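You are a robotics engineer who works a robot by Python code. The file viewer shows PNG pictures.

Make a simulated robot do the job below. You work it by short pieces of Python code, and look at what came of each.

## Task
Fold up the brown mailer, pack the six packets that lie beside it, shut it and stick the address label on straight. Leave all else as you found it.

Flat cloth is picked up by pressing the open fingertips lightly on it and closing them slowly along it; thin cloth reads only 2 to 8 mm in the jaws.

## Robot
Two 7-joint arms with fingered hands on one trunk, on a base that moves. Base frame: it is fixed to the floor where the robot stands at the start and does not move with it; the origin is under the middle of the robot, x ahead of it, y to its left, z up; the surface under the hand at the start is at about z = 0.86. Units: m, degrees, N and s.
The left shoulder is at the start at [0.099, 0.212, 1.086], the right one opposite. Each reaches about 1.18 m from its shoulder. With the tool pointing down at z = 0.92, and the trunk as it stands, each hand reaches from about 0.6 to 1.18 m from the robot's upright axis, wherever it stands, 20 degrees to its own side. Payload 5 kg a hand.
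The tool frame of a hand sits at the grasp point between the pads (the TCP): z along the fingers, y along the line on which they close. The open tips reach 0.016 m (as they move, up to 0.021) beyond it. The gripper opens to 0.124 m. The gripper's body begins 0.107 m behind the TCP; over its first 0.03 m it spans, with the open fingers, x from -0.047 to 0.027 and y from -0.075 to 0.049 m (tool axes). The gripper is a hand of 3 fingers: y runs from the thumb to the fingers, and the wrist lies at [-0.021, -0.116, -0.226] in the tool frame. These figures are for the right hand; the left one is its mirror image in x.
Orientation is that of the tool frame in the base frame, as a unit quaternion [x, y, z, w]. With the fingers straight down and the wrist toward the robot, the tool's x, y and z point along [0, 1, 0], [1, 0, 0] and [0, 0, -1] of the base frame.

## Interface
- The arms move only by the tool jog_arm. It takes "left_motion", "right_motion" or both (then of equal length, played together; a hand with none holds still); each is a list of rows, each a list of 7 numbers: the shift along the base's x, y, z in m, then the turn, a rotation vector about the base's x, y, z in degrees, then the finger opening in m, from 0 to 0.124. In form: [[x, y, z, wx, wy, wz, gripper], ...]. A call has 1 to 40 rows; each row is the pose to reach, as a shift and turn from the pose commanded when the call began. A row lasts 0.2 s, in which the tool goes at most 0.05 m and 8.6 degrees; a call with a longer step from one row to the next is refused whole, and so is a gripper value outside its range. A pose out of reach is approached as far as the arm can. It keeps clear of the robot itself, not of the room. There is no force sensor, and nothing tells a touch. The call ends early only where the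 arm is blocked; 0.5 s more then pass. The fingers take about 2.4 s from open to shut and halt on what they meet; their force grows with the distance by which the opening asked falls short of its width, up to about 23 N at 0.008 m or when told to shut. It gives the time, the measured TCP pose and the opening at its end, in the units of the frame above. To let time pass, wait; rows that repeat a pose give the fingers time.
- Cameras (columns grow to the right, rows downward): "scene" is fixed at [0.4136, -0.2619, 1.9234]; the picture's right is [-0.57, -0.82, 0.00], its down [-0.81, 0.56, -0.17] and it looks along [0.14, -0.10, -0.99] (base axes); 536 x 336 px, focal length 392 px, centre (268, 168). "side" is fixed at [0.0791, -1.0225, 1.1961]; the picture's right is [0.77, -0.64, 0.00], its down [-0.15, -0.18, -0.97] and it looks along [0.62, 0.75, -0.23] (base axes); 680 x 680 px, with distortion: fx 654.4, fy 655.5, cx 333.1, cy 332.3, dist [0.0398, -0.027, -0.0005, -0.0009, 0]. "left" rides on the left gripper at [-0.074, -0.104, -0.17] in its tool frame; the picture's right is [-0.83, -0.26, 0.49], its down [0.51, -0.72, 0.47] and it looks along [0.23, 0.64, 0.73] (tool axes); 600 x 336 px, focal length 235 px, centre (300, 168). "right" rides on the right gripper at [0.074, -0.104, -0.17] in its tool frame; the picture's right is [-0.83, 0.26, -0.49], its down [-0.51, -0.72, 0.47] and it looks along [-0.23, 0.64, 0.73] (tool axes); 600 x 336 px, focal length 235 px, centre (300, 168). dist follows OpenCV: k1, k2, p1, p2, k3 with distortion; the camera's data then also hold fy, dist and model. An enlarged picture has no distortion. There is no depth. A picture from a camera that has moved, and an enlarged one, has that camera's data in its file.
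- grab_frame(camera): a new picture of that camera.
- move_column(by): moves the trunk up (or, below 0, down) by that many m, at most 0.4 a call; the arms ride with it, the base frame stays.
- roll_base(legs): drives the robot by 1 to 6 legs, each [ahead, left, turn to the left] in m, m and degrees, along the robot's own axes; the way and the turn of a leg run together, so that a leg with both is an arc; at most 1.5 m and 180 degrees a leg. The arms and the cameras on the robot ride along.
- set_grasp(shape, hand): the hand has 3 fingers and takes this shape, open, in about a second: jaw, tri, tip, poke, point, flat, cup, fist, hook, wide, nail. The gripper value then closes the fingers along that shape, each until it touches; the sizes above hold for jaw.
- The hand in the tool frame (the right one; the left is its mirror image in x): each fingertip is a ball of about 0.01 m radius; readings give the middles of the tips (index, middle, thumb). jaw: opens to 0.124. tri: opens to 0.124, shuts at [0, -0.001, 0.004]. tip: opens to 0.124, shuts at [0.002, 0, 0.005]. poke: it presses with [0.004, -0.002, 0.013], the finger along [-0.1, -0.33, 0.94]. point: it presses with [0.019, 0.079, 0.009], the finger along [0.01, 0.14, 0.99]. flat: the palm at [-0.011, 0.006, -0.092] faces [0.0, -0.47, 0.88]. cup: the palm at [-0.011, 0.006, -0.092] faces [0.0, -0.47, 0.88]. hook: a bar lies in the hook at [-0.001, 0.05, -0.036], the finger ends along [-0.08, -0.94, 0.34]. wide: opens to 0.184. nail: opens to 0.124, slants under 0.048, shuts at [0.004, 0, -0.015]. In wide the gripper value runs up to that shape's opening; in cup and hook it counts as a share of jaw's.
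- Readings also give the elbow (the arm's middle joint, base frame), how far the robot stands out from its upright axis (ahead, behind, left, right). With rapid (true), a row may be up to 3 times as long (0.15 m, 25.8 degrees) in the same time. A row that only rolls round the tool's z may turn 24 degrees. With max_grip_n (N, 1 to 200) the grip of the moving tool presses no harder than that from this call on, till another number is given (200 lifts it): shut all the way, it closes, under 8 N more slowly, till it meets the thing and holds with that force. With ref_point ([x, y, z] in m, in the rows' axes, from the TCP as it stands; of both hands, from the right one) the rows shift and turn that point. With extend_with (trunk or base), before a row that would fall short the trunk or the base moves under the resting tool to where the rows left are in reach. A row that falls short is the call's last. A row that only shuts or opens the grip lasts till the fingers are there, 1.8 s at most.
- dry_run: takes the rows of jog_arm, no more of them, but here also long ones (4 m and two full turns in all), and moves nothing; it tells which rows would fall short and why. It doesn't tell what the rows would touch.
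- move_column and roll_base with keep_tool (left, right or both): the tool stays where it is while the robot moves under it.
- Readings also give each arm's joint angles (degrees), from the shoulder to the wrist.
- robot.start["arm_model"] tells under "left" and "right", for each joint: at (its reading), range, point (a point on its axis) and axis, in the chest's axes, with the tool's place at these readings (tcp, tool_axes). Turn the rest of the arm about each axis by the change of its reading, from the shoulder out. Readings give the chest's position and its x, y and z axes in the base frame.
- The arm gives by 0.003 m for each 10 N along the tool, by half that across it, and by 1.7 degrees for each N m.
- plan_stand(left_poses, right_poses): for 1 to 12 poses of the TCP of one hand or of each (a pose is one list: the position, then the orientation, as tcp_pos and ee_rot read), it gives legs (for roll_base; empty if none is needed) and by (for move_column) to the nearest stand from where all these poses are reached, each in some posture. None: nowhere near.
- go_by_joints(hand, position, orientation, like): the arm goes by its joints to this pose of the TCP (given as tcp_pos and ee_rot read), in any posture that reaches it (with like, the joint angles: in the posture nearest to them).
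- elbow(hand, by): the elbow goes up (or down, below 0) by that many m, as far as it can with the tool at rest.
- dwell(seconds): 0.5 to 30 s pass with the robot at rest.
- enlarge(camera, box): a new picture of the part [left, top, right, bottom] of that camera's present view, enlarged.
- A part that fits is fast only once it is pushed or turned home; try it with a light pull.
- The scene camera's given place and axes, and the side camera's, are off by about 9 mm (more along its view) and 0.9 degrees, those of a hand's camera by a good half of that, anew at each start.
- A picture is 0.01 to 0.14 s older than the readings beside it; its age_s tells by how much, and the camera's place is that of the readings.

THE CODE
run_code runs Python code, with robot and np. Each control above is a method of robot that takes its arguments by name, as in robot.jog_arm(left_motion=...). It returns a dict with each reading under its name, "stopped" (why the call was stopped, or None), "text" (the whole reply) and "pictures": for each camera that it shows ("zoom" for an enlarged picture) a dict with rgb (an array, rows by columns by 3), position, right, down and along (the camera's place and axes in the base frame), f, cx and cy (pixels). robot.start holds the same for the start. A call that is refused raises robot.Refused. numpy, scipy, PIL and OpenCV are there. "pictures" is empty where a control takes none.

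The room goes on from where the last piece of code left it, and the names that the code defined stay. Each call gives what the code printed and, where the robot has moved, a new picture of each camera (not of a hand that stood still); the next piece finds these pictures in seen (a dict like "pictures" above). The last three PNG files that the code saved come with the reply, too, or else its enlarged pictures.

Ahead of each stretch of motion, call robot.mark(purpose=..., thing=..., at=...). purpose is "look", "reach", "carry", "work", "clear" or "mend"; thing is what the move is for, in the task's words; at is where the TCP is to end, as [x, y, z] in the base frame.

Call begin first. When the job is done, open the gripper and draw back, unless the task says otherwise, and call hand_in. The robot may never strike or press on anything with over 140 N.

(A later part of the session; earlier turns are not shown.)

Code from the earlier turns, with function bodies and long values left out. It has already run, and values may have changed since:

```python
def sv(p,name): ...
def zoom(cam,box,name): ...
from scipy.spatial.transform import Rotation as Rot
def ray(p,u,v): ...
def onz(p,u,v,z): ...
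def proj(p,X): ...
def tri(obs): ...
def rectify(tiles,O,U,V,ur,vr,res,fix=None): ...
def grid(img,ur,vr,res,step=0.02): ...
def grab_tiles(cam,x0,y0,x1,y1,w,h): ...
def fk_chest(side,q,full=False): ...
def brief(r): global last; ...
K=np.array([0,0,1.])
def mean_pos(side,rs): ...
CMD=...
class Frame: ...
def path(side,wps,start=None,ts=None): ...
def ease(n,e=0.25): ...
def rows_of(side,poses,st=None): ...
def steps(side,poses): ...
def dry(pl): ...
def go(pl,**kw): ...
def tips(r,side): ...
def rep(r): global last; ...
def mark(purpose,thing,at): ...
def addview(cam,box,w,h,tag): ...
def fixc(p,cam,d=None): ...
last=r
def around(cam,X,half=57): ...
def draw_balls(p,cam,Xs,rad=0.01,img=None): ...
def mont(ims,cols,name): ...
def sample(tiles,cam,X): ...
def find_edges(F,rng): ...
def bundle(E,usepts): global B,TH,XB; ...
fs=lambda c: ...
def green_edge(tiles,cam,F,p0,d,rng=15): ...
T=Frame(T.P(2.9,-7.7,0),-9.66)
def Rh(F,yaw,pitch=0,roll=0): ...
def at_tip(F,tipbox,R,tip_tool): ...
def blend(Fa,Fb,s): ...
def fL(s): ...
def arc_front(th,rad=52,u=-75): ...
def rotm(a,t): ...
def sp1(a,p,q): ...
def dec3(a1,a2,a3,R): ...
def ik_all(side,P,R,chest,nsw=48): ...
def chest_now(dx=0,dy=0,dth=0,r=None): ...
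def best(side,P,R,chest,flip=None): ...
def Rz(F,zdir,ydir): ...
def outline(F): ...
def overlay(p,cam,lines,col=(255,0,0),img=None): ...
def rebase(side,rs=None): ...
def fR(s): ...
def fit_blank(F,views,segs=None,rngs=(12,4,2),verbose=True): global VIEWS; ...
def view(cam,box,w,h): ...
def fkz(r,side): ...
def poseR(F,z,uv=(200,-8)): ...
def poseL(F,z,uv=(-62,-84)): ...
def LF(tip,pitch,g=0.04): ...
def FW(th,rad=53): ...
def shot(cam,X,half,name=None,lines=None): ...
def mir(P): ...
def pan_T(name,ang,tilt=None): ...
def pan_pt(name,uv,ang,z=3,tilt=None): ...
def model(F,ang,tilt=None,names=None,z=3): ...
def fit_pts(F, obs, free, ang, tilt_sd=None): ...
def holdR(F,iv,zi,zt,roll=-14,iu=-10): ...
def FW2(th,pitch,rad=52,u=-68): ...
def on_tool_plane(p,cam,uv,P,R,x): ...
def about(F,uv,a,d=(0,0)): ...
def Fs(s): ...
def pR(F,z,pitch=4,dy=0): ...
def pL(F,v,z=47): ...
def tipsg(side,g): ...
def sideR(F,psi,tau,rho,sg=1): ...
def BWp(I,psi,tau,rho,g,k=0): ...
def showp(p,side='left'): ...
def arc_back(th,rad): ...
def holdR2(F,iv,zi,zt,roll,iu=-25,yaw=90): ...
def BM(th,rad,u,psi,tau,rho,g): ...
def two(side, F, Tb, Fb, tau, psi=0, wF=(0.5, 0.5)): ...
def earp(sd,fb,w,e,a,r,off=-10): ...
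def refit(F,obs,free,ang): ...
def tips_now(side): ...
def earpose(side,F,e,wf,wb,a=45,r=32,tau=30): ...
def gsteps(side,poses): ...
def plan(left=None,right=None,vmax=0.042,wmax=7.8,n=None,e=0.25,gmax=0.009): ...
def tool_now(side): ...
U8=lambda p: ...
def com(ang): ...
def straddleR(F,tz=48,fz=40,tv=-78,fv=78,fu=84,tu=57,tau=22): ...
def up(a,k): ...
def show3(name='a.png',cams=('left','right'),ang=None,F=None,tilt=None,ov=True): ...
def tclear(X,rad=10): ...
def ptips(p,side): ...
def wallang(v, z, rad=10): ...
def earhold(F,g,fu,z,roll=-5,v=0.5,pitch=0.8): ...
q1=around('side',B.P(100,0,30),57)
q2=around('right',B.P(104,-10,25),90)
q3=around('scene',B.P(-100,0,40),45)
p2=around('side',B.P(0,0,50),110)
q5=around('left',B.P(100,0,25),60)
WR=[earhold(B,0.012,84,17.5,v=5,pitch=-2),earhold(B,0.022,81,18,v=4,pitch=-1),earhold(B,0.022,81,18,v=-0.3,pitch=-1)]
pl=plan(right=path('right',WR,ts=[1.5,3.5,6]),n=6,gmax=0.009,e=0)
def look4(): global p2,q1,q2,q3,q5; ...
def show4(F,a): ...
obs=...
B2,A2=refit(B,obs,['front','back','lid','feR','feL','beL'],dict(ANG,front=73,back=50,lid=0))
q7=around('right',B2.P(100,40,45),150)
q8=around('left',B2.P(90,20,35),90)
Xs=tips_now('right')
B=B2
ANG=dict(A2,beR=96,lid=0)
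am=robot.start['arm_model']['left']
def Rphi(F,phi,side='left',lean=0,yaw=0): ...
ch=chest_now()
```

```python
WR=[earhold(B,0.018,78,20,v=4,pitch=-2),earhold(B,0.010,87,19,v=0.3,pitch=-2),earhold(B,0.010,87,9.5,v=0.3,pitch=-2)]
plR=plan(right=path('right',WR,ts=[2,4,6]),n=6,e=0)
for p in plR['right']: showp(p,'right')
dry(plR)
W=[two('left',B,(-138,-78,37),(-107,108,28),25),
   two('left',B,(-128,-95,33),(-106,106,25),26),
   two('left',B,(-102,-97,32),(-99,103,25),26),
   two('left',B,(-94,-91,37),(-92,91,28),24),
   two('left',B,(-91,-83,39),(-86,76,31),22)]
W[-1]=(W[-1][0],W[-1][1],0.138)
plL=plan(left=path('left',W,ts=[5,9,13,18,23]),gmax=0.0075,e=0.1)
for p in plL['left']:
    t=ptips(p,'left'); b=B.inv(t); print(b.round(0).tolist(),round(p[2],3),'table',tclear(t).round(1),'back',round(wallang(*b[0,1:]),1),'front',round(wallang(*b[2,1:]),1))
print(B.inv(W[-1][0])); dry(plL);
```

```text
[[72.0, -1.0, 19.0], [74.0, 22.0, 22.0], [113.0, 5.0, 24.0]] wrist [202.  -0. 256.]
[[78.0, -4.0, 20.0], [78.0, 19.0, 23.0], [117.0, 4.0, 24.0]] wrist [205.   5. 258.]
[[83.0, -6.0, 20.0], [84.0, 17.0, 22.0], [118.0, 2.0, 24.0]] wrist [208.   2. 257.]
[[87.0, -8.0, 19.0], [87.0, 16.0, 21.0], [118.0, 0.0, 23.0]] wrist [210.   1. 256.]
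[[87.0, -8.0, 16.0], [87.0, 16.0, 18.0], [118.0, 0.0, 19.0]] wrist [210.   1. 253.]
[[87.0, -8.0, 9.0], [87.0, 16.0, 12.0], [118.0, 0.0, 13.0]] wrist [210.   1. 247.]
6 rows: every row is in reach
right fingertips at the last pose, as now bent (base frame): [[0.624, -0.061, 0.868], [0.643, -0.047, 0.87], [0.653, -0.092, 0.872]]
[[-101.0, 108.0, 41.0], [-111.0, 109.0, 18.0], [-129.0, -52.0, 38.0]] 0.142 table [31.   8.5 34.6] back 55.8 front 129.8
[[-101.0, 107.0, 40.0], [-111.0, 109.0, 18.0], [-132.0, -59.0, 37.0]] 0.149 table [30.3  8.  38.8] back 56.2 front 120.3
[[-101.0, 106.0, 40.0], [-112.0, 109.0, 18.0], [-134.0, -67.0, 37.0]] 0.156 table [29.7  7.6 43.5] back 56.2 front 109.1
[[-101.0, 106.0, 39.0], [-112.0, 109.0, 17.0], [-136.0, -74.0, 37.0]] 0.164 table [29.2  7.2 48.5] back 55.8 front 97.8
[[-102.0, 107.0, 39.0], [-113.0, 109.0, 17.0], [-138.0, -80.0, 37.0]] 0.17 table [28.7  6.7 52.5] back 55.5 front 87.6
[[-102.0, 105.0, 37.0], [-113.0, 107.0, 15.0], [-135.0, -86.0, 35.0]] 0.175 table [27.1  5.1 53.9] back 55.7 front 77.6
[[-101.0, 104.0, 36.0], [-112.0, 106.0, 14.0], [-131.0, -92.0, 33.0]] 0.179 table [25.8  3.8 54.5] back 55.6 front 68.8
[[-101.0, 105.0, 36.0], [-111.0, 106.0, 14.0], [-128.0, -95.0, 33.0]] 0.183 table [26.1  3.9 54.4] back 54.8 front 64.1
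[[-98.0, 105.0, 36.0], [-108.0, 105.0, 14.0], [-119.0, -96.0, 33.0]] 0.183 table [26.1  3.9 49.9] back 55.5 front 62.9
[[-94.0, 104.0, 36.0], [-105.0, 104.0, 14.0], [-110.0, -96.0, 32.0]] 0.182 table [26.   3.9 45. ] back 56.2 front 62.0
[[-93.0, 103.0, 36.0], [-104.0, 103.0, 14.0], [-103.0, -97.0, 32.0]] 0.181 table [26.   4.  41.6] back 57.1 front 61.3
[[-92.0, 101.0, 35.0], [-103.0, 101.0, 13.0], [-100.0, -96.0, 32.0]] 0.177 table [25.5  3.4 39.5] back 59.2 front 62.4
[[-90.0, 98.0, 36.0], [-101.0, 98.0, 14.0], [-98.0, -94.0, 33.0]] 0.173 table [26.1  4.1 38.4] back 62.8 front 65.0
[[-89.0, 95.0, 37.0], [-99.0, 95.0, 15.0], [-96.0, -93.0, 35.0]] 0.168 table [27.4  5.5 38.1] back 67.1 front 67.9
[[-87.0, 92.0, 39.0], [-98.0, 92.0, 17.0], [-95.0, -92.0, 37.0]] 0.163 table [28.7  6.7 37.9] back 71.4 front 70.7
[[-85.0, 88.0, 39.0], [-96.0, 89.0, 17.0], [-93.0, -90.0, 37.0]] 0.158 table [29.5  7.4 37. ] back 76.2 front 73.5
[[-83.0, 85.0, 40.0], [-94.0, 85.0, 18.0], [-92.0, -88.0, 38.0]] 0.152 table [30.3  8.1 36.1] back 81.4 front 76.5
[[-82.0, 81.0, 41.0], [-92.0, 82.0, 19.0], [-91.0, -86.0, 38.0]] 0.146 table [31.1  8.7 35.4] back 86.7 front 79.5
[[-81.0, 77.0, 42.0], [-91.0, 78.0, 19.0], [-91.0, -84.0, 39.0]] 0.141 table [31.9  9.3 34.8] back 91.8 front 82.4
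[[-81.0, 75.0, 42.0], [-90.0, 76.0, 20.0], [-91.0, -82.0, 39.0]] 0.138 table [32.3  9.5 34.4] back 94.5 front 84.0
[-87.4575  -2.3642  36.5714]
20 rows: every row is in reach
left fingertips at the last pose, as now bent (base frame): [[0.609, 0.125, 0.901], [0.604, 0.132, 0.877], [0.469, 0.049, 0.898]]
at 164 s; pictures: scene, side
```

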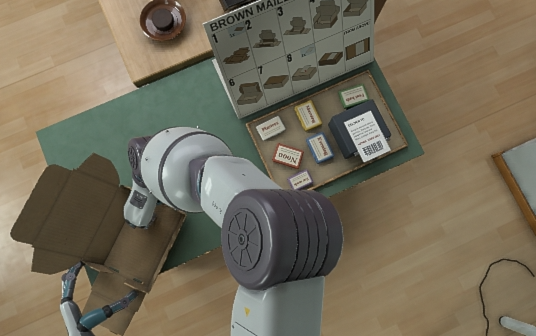

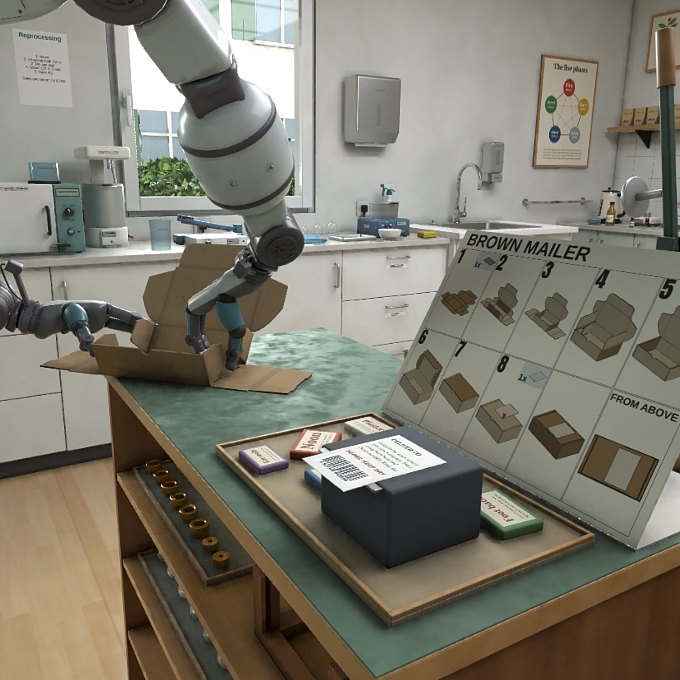

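```python
mark('mend','brown mailer',WR[-1][0]); r=go(plR)
plL=plan(left=path('left',W,ts=[4.5,8,13.5,18.5,24]),n=23,gmax=0.0085,e=0.05); plL['left']+=[plL['left'][-1]]*3
mark('work','front and back walls of the mailer',W[-1][0]); r=go(plL,max_grip_n=14); tool_now('left'); tool_now('right')
look4(); show4(B,dict(ANG,front=89,back=88))
```

```text
t 165.7 stopped None
  left tcp [-116.9   31.7   37.4] err [-1.5 -0.1  1.8] [-0.3 -0.1  0.1] g 0.1374 q [8.0, 13.0, -31.9, 119.9, -6.7, -35.8, 91.8]
     tips(box) [[-102.9, 109.6, 43.5], [-112.1, 110.2, 20.2], [-129.2, -47.7, 40.8]] tool [[-9.0, 78.9, 0.4], [16.1, 78.9, 0.6], [-0.5, -80.3, -2.2]]
  right tcp [102.3   0.4  20.4] err [0.5 0.3 4.4] [0.2 0.3 0.1] g 0.0115 q [-56.8, 141.1, 26.6, 85.0, -15.7, 52.3, 49.0]
     tips(box) [[90.6, -7.2, 17.0], [87.9, 17.1, 16.7], [118.3, 0.4, 18.4]] tool [[7.8, 11.8, 2.3], [-16.4, 14.6, 4.8], [0.2, -15.9, 2.5]]
t 171.3 stopped None
  left tcp [-88.9  -1.6  37.4] err [-1.5  0.8  0.8] [-0.5 -0.3  0.2] g 0.1718 q [10.0, 12.1, -41.6, 118.7, -29.1, -42.0, 113.1]
     tips(box) [[-95.3, 91.8, 45.9], [-103.7, 92.4, 24.7], [-102.1, -94.3, 43.6]] tool [[-7.5, 92.9, -11.8], [15.3, 94.0, -11.9], [1.0, -93.1, -11.8]]
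  right tcp [103.5   2.   23. ] err [1.7 1.9 7. ] [0.1 0.2 0.2] g 0.0105 q [-57.3, 141.2, 26.7, 84.5, -15.6, 52.6, 48.9]
     tips(box) [[89.8, -6.6, 16.5], [88.8, 17.5, 19.8], [119.5, 2.0, 21.0]] tool [[9.1, 13.9, 5.3], [-15.2, 14.8, 4.1], [0.2, -15.9, 2.5]]
[[-7.0, 93.0, -12.0], [16.0, 94.0, -13.0], [2.0, -93.0, -12.0]] 0.138 [[-94.0, 91.0, 46.0], [-103.0, 92.0, 25.0], [-102.0, -95.0, 42.0]]
[[9.0, 14.0, 5.0], [-15.0, 13.0, 4.0], [-0.0, -17.0, 3.0]] 0.01 [[88.0, -9.0, 10.0], [89.0, 15.0, 13.0], [118.0, 1.0, 14.0]]
at 171 s; pictures: scene, right, left, side, a.png, b.png
```

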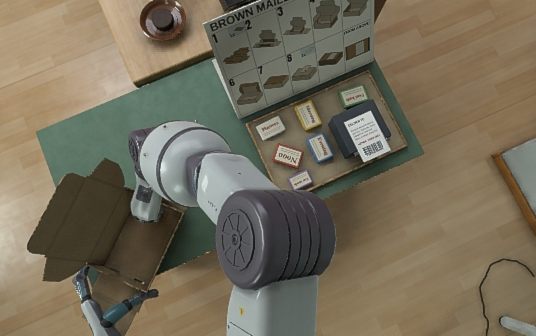

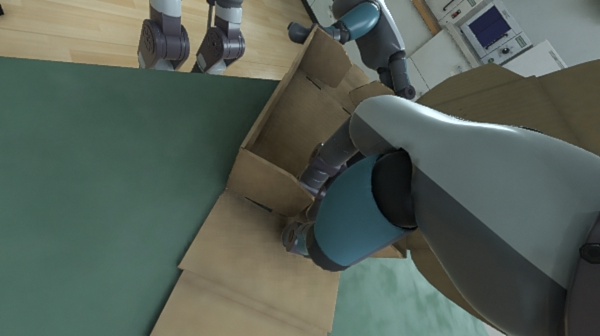

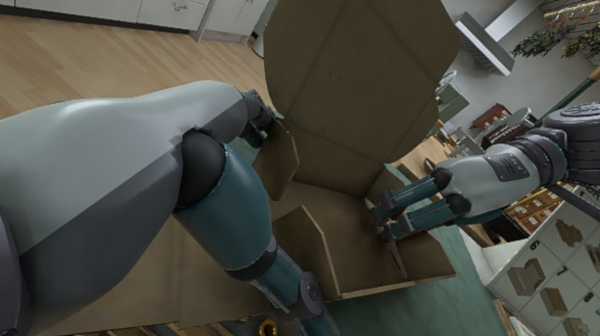

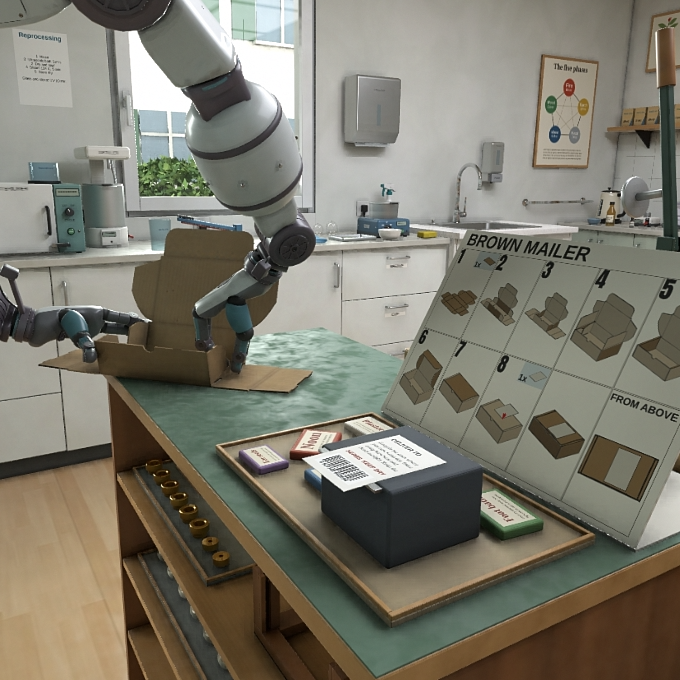

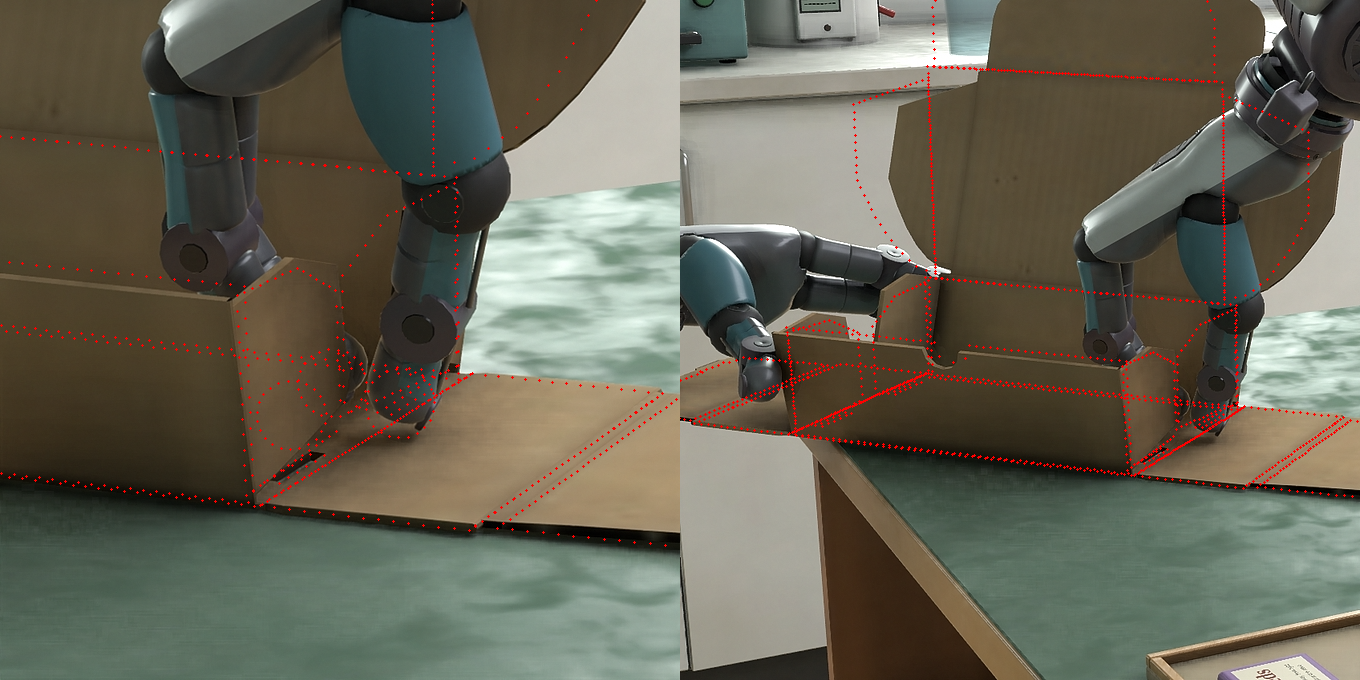

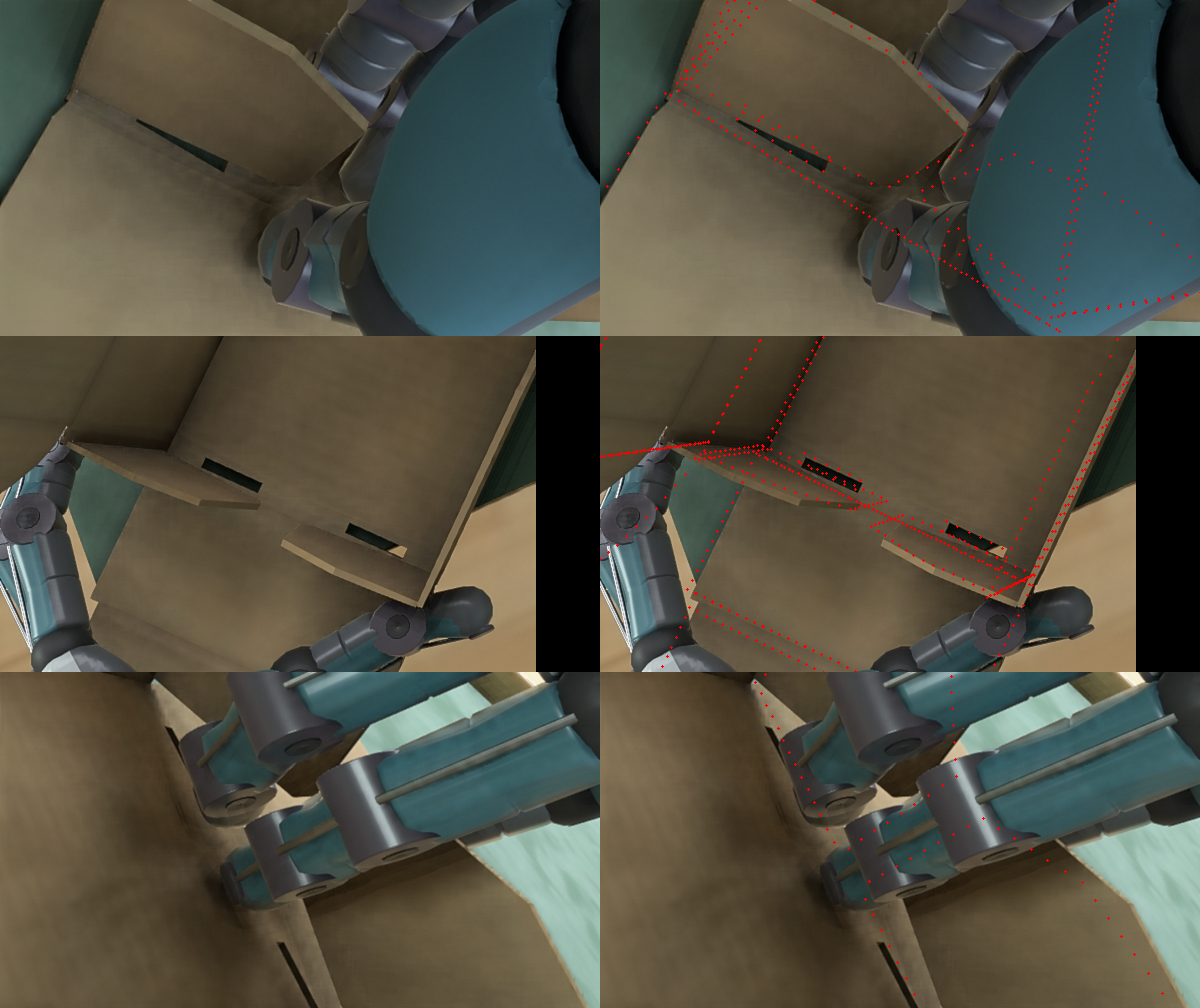

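```python
p0=CMD['left']; rows=[(p0[0]+B.M@np.array([0.001,-0.0005,-0.002])*s,p0[1],g) for s,g in ((0.5,0.134),(1,0.134),(1,0.134),(1,0.134))]
r=go({'left':rows},max_grip_n=14); tool_now('left'); tool_now('right')
look4(); show4(B,dict(ANG,front=89,back=88))
```

```text
t 172.2 stopped None
  left tcp [-88.   -3.2  35. ] err [-1.6 -0.3  0.4] [-0.4 -0.4  0.4] g 0.1709 q [9.8, 11.9, -41.6, 118.6, -29.5, -41.7, 113.2]
     tips(box) [[-94.4, 89.5, 43.6], [-103.4, 90.2, 22.4], [-101.0, -96.0, 41.1]] tool [[-7.6, 92.3, -11.5], [15.4, 93.4, -12.1], [1.0, -93.1, -11.8]]
  right tcp [103.3   1.7  22.5] err [1.5 1.7 6.5] [0.1 0.2 0.2] g 0.0116 q [-57.3, 141.2, 26.7, 84.5, -15.6, 52.5, 48.9]
     tips(box) [[88.9, -4.8, 16.7], [88.6, 17.2, 19.3], [119.3, 1.8, 20.5]] tool [[7.0, 14.6, 4.7], [-15.2, 14.8, 4.1], [0.2, -15.9, 2.5]]
[[-7.0, 92.0, -13.0], [16.0, 93.0, -11.0], [2.0, -93.0, -13.0]] 0.134 [[-93.0, 90.0, 44.0], [-100.0, 90.0, 22.0], [-101.0, -95.0, 40.0]]
[[8.0, 14.0, 5.0], [-15.0, 13.0, 4.0], [-0.0, -17.0, 3.0]] 0.01 [[88.0, -7.0, 10.0], [89.0, 15.0, 13.0], [118.0, 1.0, 14.0]]
at 172 s; pictures: scene, side, a.png, b.png
```

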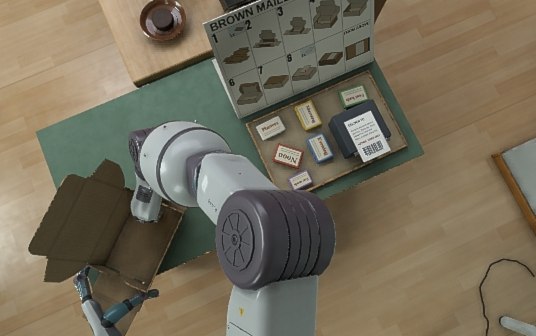

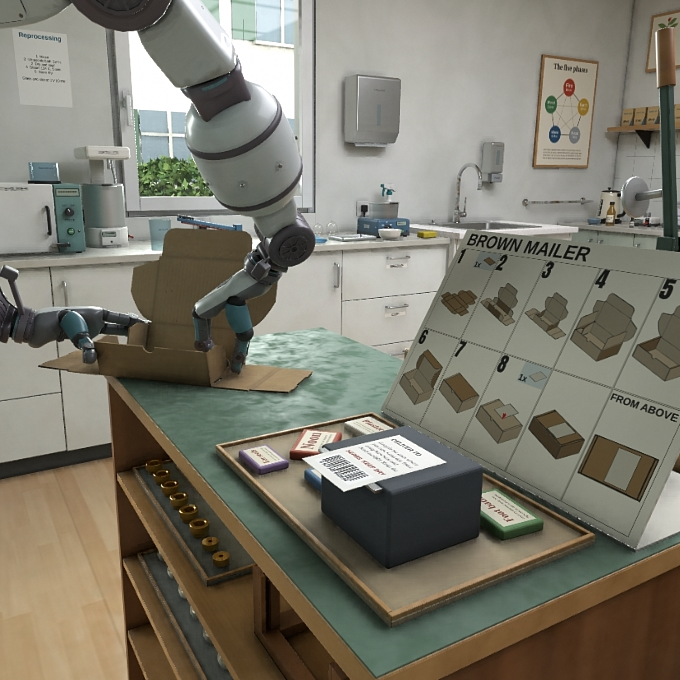

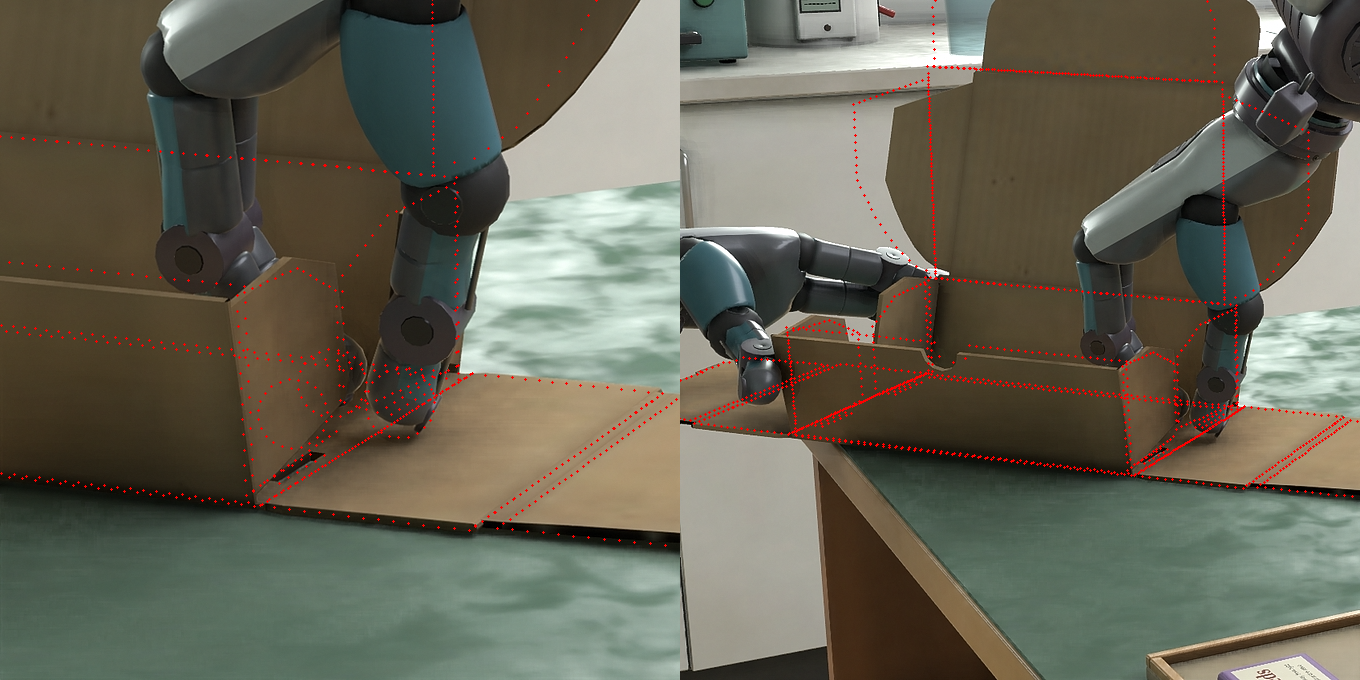

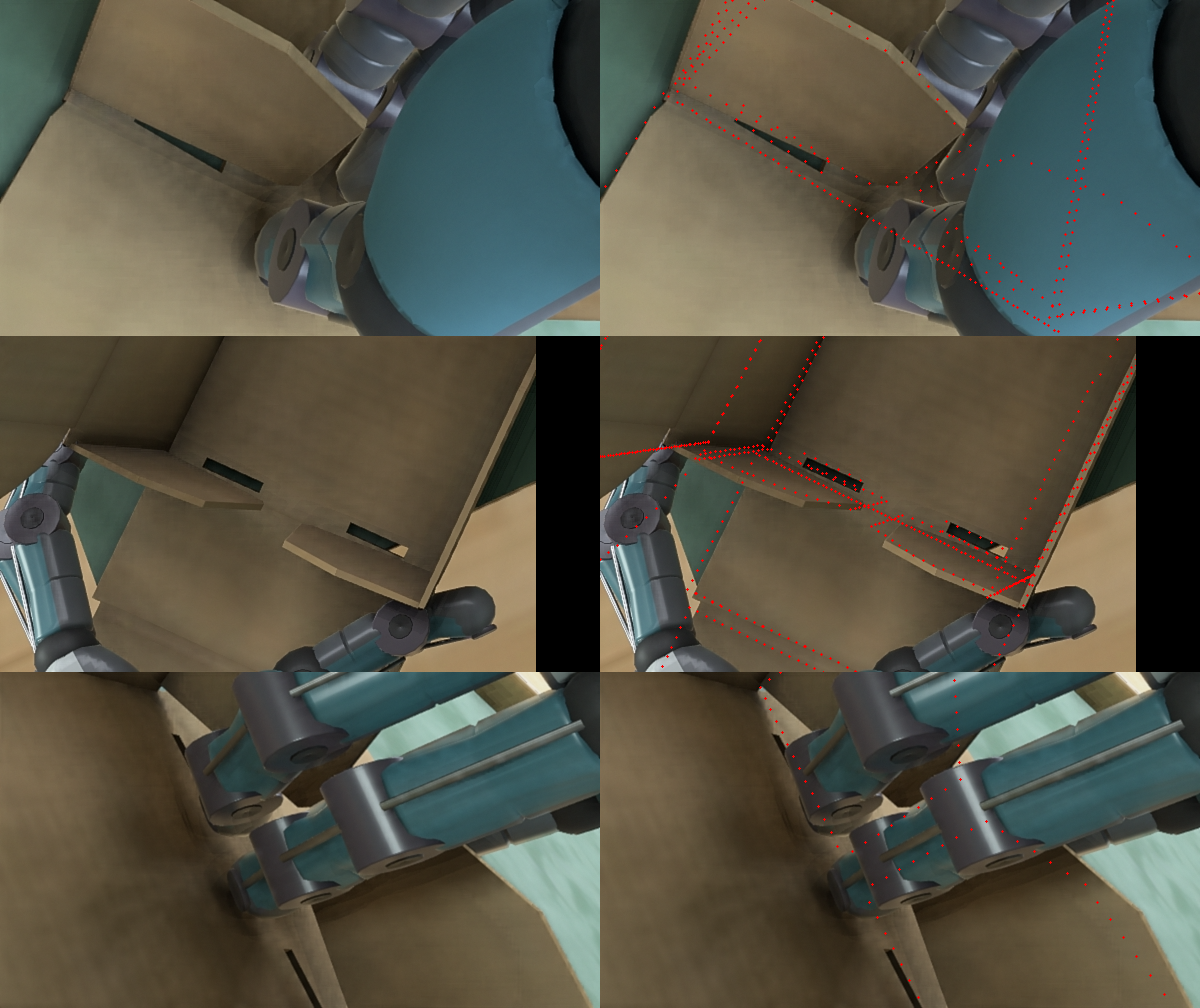

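```python
p0=CMD['left']; rows=[(p0[0],p0[1],g) for g in (0.175,0.138,0.138)]
r=go({'left':rows},max_grip_n=200); tool_now('left'); tool_now('right')
look4(); show4(B,dict(ANG,front=89,back=88))
```

```text
t 173.7 stopped None
  left tcp [-87.7  -3.4  35.5] err [-1.2 -0.5  0.9] [-0.2 -0.3  0.3] g 0.1682 q [9.9, 12.0, -41.7, 118.5, -29.4, -41.7, 113.2]
     tips(box) [[-96.7, 93.2, 45.3], [-96.2, 80.8, 21.3], [-102.6, -98.1, 43.2]] tool [[-7.4, 96.1, -14.6], [14.9, 84.4, -4.9], [-0.1, -95.1, -14.1]]
  right tcp [103.2   1.9  23.1] err [1.3 1.8 7.1] [0.1 0.2 0.1] g 0.0098 q [-57.3, 141.2, 26.7, 84.5, -15.6, 52.6, 48.9]
     tips(box) [[89.4, -6.6, 16.8], [88.5, 17.4, 19.9], [119.1, 1.9, 21.1]] tool [[9.0, 13.9, 5.1], [-15.2, 14.8, 4.1], [0.2, -15.9, 2.5]]
[[-7.0, 95.0, -15.0], [16.0, 86.0, -5.0], [1.0, -94.0, -14.0]] 0.138 [[-95.0, 93.0, 45.0], [-95.0, 84.0, 20.0], [-102.0, -97.0, 41.0]]
[[8.0, 13.0, 5.0], [-15.0, 13.0, 4.0], [-0.0, -17.0, 3.0]] 0.01 [[89.0, -7.0, 10.0], [89.0, 15.0, 13.0], [118.0, 1.0, 14.0]]
at 174 s; pictures: scene, side, a.png, b.png
```

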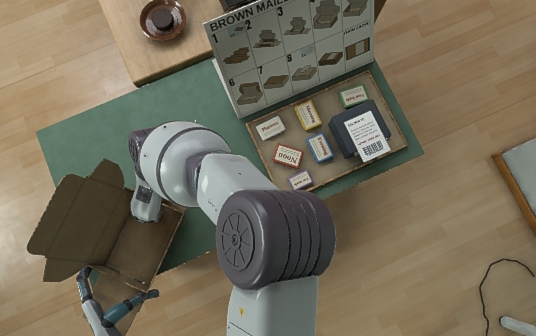

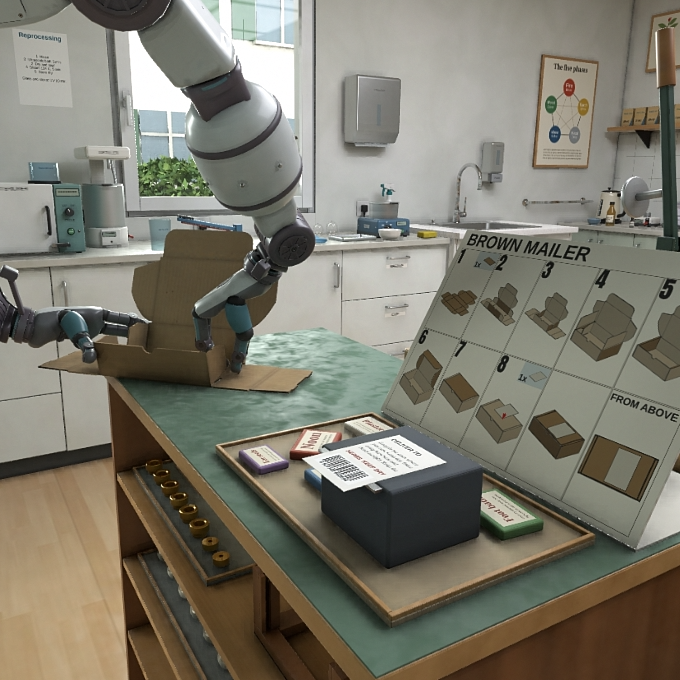

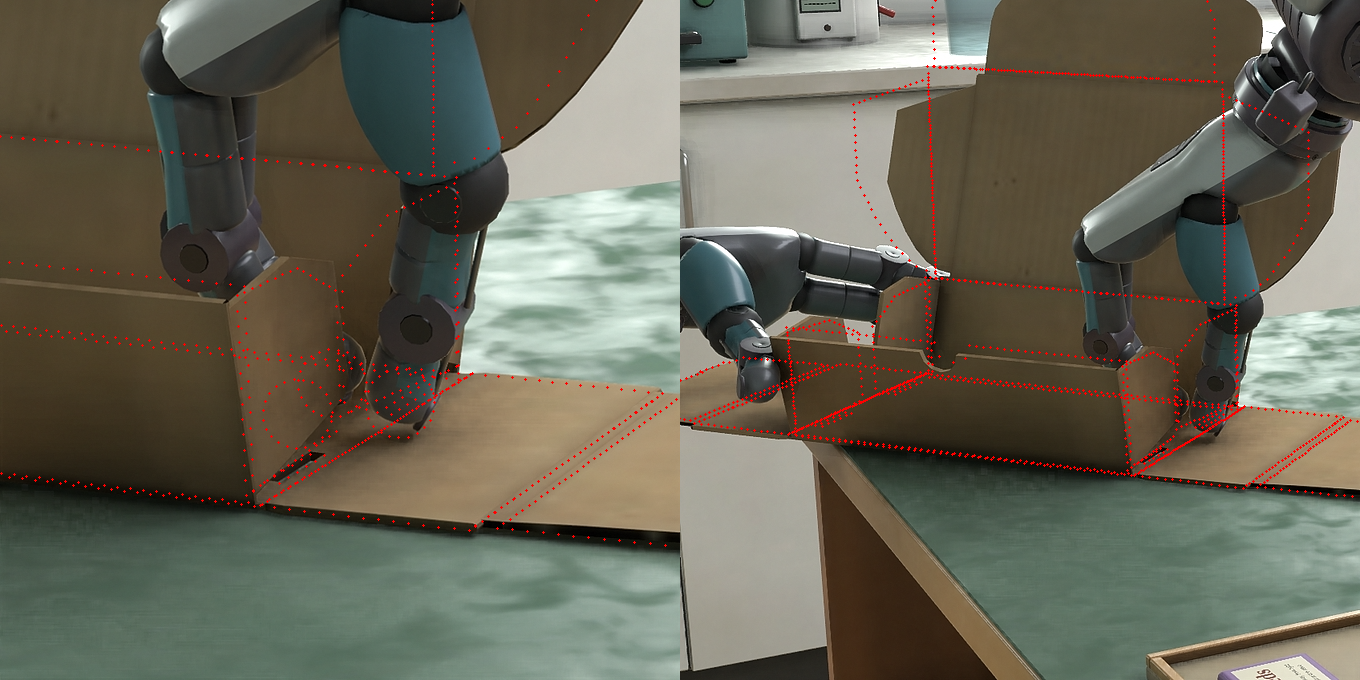

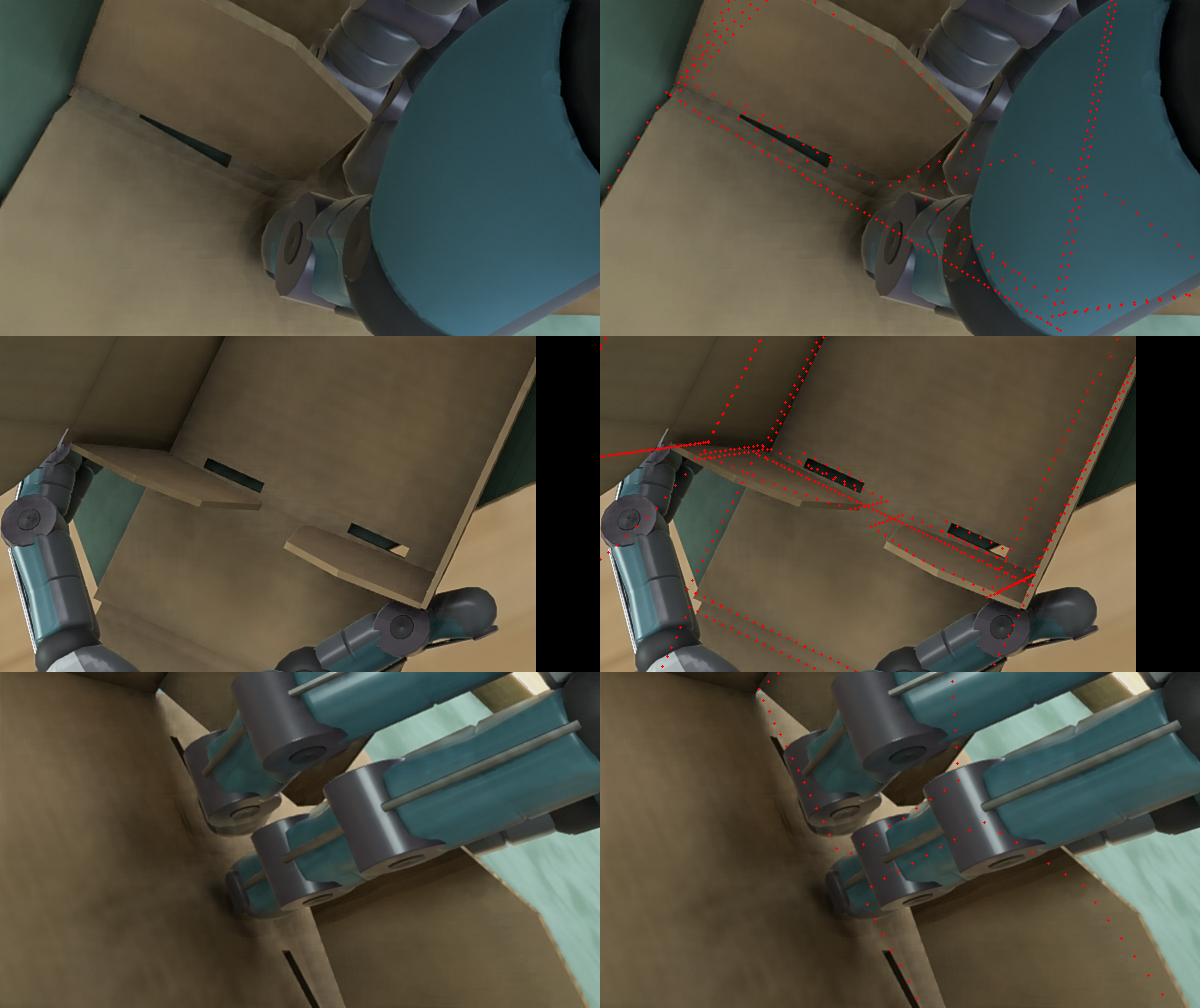

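```python
p0=CMD['left']; rows=[(p0[0]+B.M@np.array([0.002,0,0])*s,p0[1],0.0) for s in (0.5,1,1,1,1,1,1,1)]
r=go({'left':rows},max_grip_n=8); tool_now('left'); tool_now('right')
look4(); show4(B,dict(ANG,front=89,back=88))
```

```text
t 175.7 stopped None
  left tcp [-86.7  -2.2  35.8] err [-2.3  0.6  1.2] [-0.4 -0.2  0.3] g 0.1678 q [9.9, 11.8, -41.6, 118.4, -29.3, -41.7, 113.1]
     tips(box) [[-94.1, 91.2, 45.6], [-95.2, 82.0, 21.3], [-100.1, -95.4, 42.1]] tool [[-8.2, 93.0, -13.1], [14.9, 84.4, -4.9], [0.9, -93.5, -12.1]]
  right tcp [103.    2.   22.7] err [1.2 2.  6.7] [0.2 0.3 0. ] g 0.0109 q [-57.4, 141.2, 26.7, 84.5, -15.6, 52.5, 48.9]
     tips(box) [[88.4, -5.9, 16.0], [88.4, 17.6, 19.6], [119.0, 2.0, 20.7]] tool [[8.5, 14.8, 5.5], [-15.2, 14.8, 4.1], [0.2, -15.9, 2.5]]
[[-7.0, 93.0, -13.0], [16.0, 85.0, -5.0], [1.0, -94.0, -13.0]] 0.0 [[-91.0, 91.0, 44.0], [-93.0, 82.0, 20.0], [-99.0, -96.0, 41.0]]
[[9.0, 14.0, 5.0], [-15.0, 13.0, 4.0], [-0.0, -17.0, 3.0]] 0.01 [[88.0, -9.0, 10.0], [89.0, 15.0, 13.0], [118.0, 1.0, 14.0]]
at 176 s; pictures: scene, side, a.png, b.png
```

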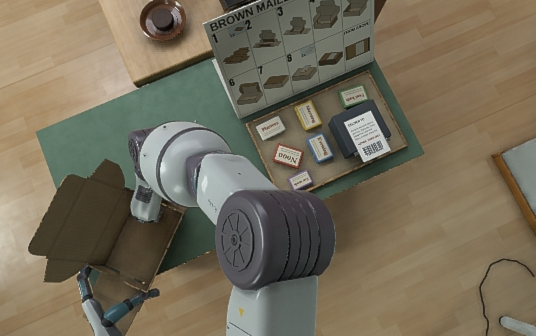

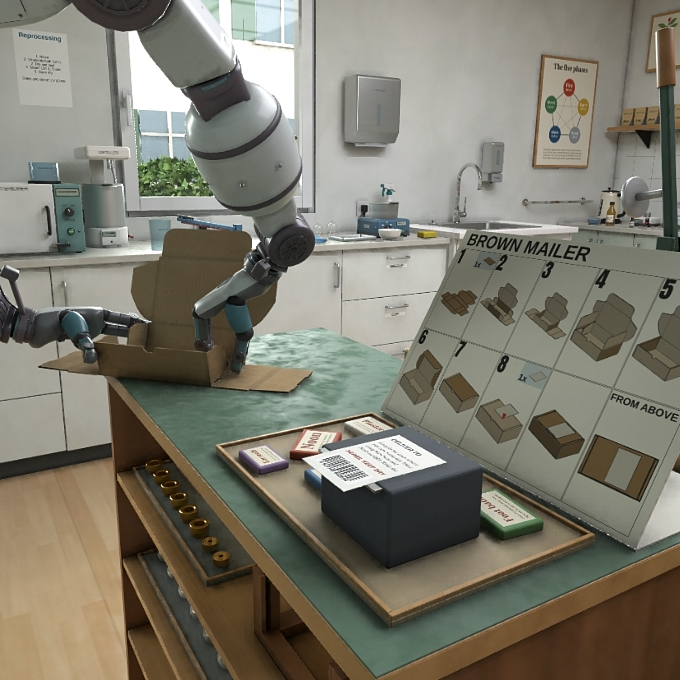

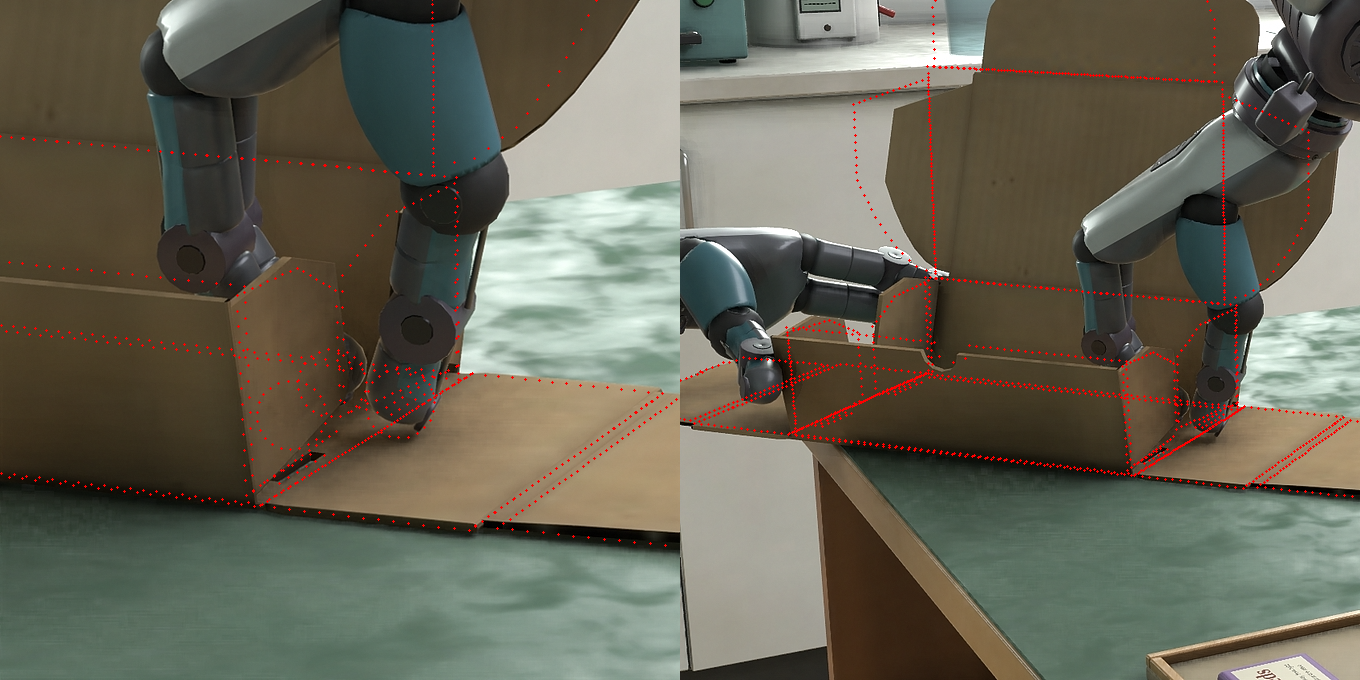

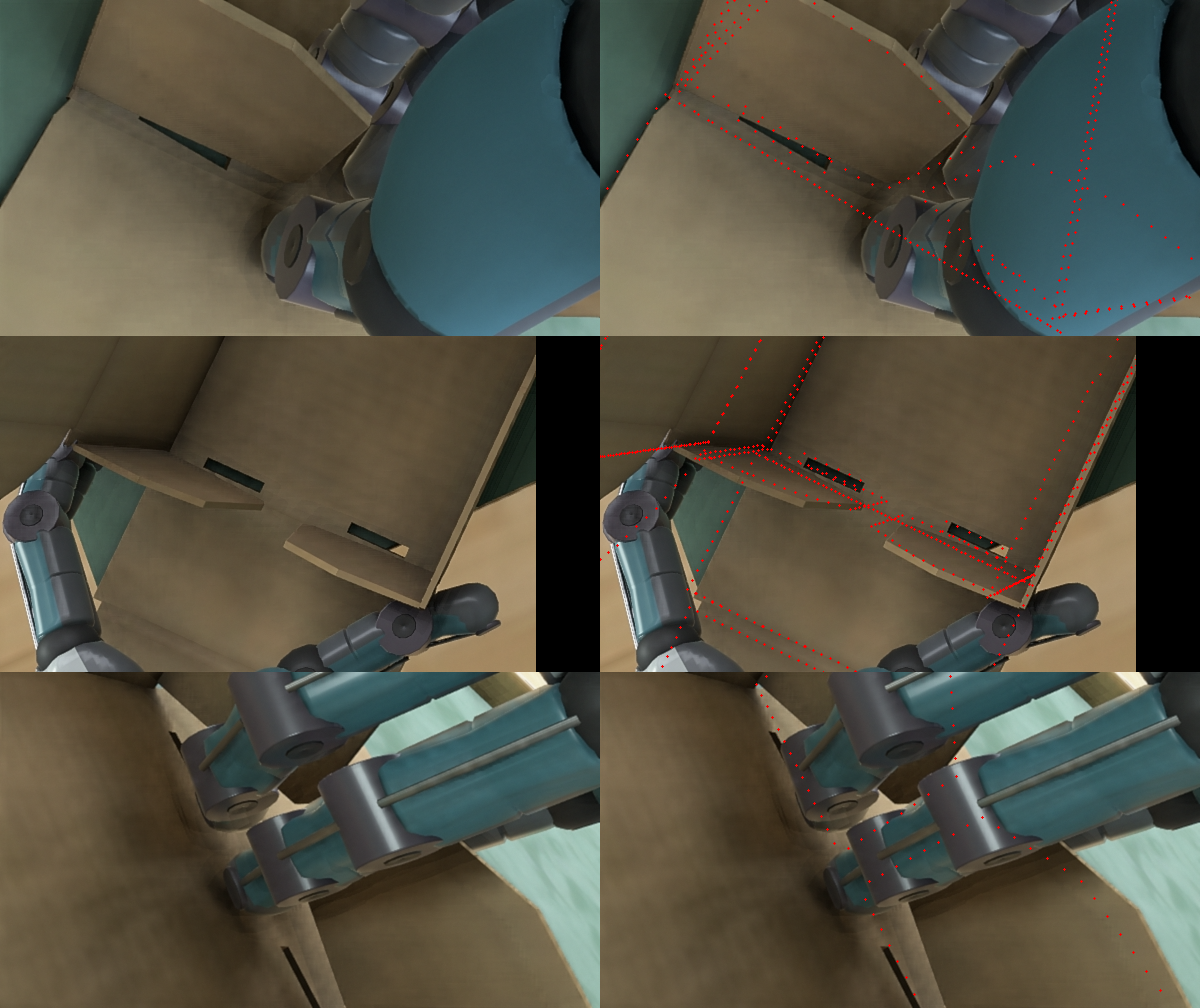

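```python
p0=CMD['left']; rows=[(p0[0]+B.M@np.array([-0.011,0,0.0])*s,p0[1],0.138) for s in (0.25,0.45,0.65,0.85,1,1,1)]
r=go({'left':rows},max_grip_n=14); tool_now('left'); tool_now('right')
look4(); show4(B,dict(ANG,front=89,back=88))
```

```text
t 177.7 stopped None
  left tcp [-97.1  -2.3  35.6] err [-1.7  0.6  1. ] [-0.2 -0.4  0.4] g 0.1522 q [9.7, 13.2, -41.8, 119.4, -29.6, -41.9, 114.1]
     tips(box) [[-99.3, 81.2, 43.5], [-103.2, 75.2, 20.0], [-101.5, -81.9, 40.1]] tool [[-8.0, 83.2, -7.1], [15.4, 77.7, -2.0], [-1.2, -79.8, -3.7]]
  right tcp [103.7   1.   22.1] err [1.8 0.9 6.1] [ 0.   0.3 -0. ] g 0.0106 q [-57.3, 141.2, 26.7, 84.6, -15.6, 52.5, 48.9]
     tips(box) [[89.0, -7.0, 15.5], [89.0, 16.5, 18.9], [119.6, 0.9, 20.1]] tool [[8.5, 14.8, 5.5], [-15.2, 14.8, 4.1], [0.2, -15.9, 2.5]]
[[-8.0, 84.0, -7.0], [16.0, 78.0, -1.0], [-1.0, -80.0, -4.0]] 0.138 [[-96.0, 81.0, 43.0], [-100.0, 75.0, 19.0], [-100.0, -83.0, 39.0]]
[[9.0, 13.0, 5.0], [-15.0, 13.0, 4.0], [-0.0, -17.0, 3.0]] 0.01 [[89.0, -8.0, 10.0], [89.0, 15.0, 13.0], [118.0, 1.0, 14.0]]
at 178 s; pictures: scene, left, side, a.png, b.png
```

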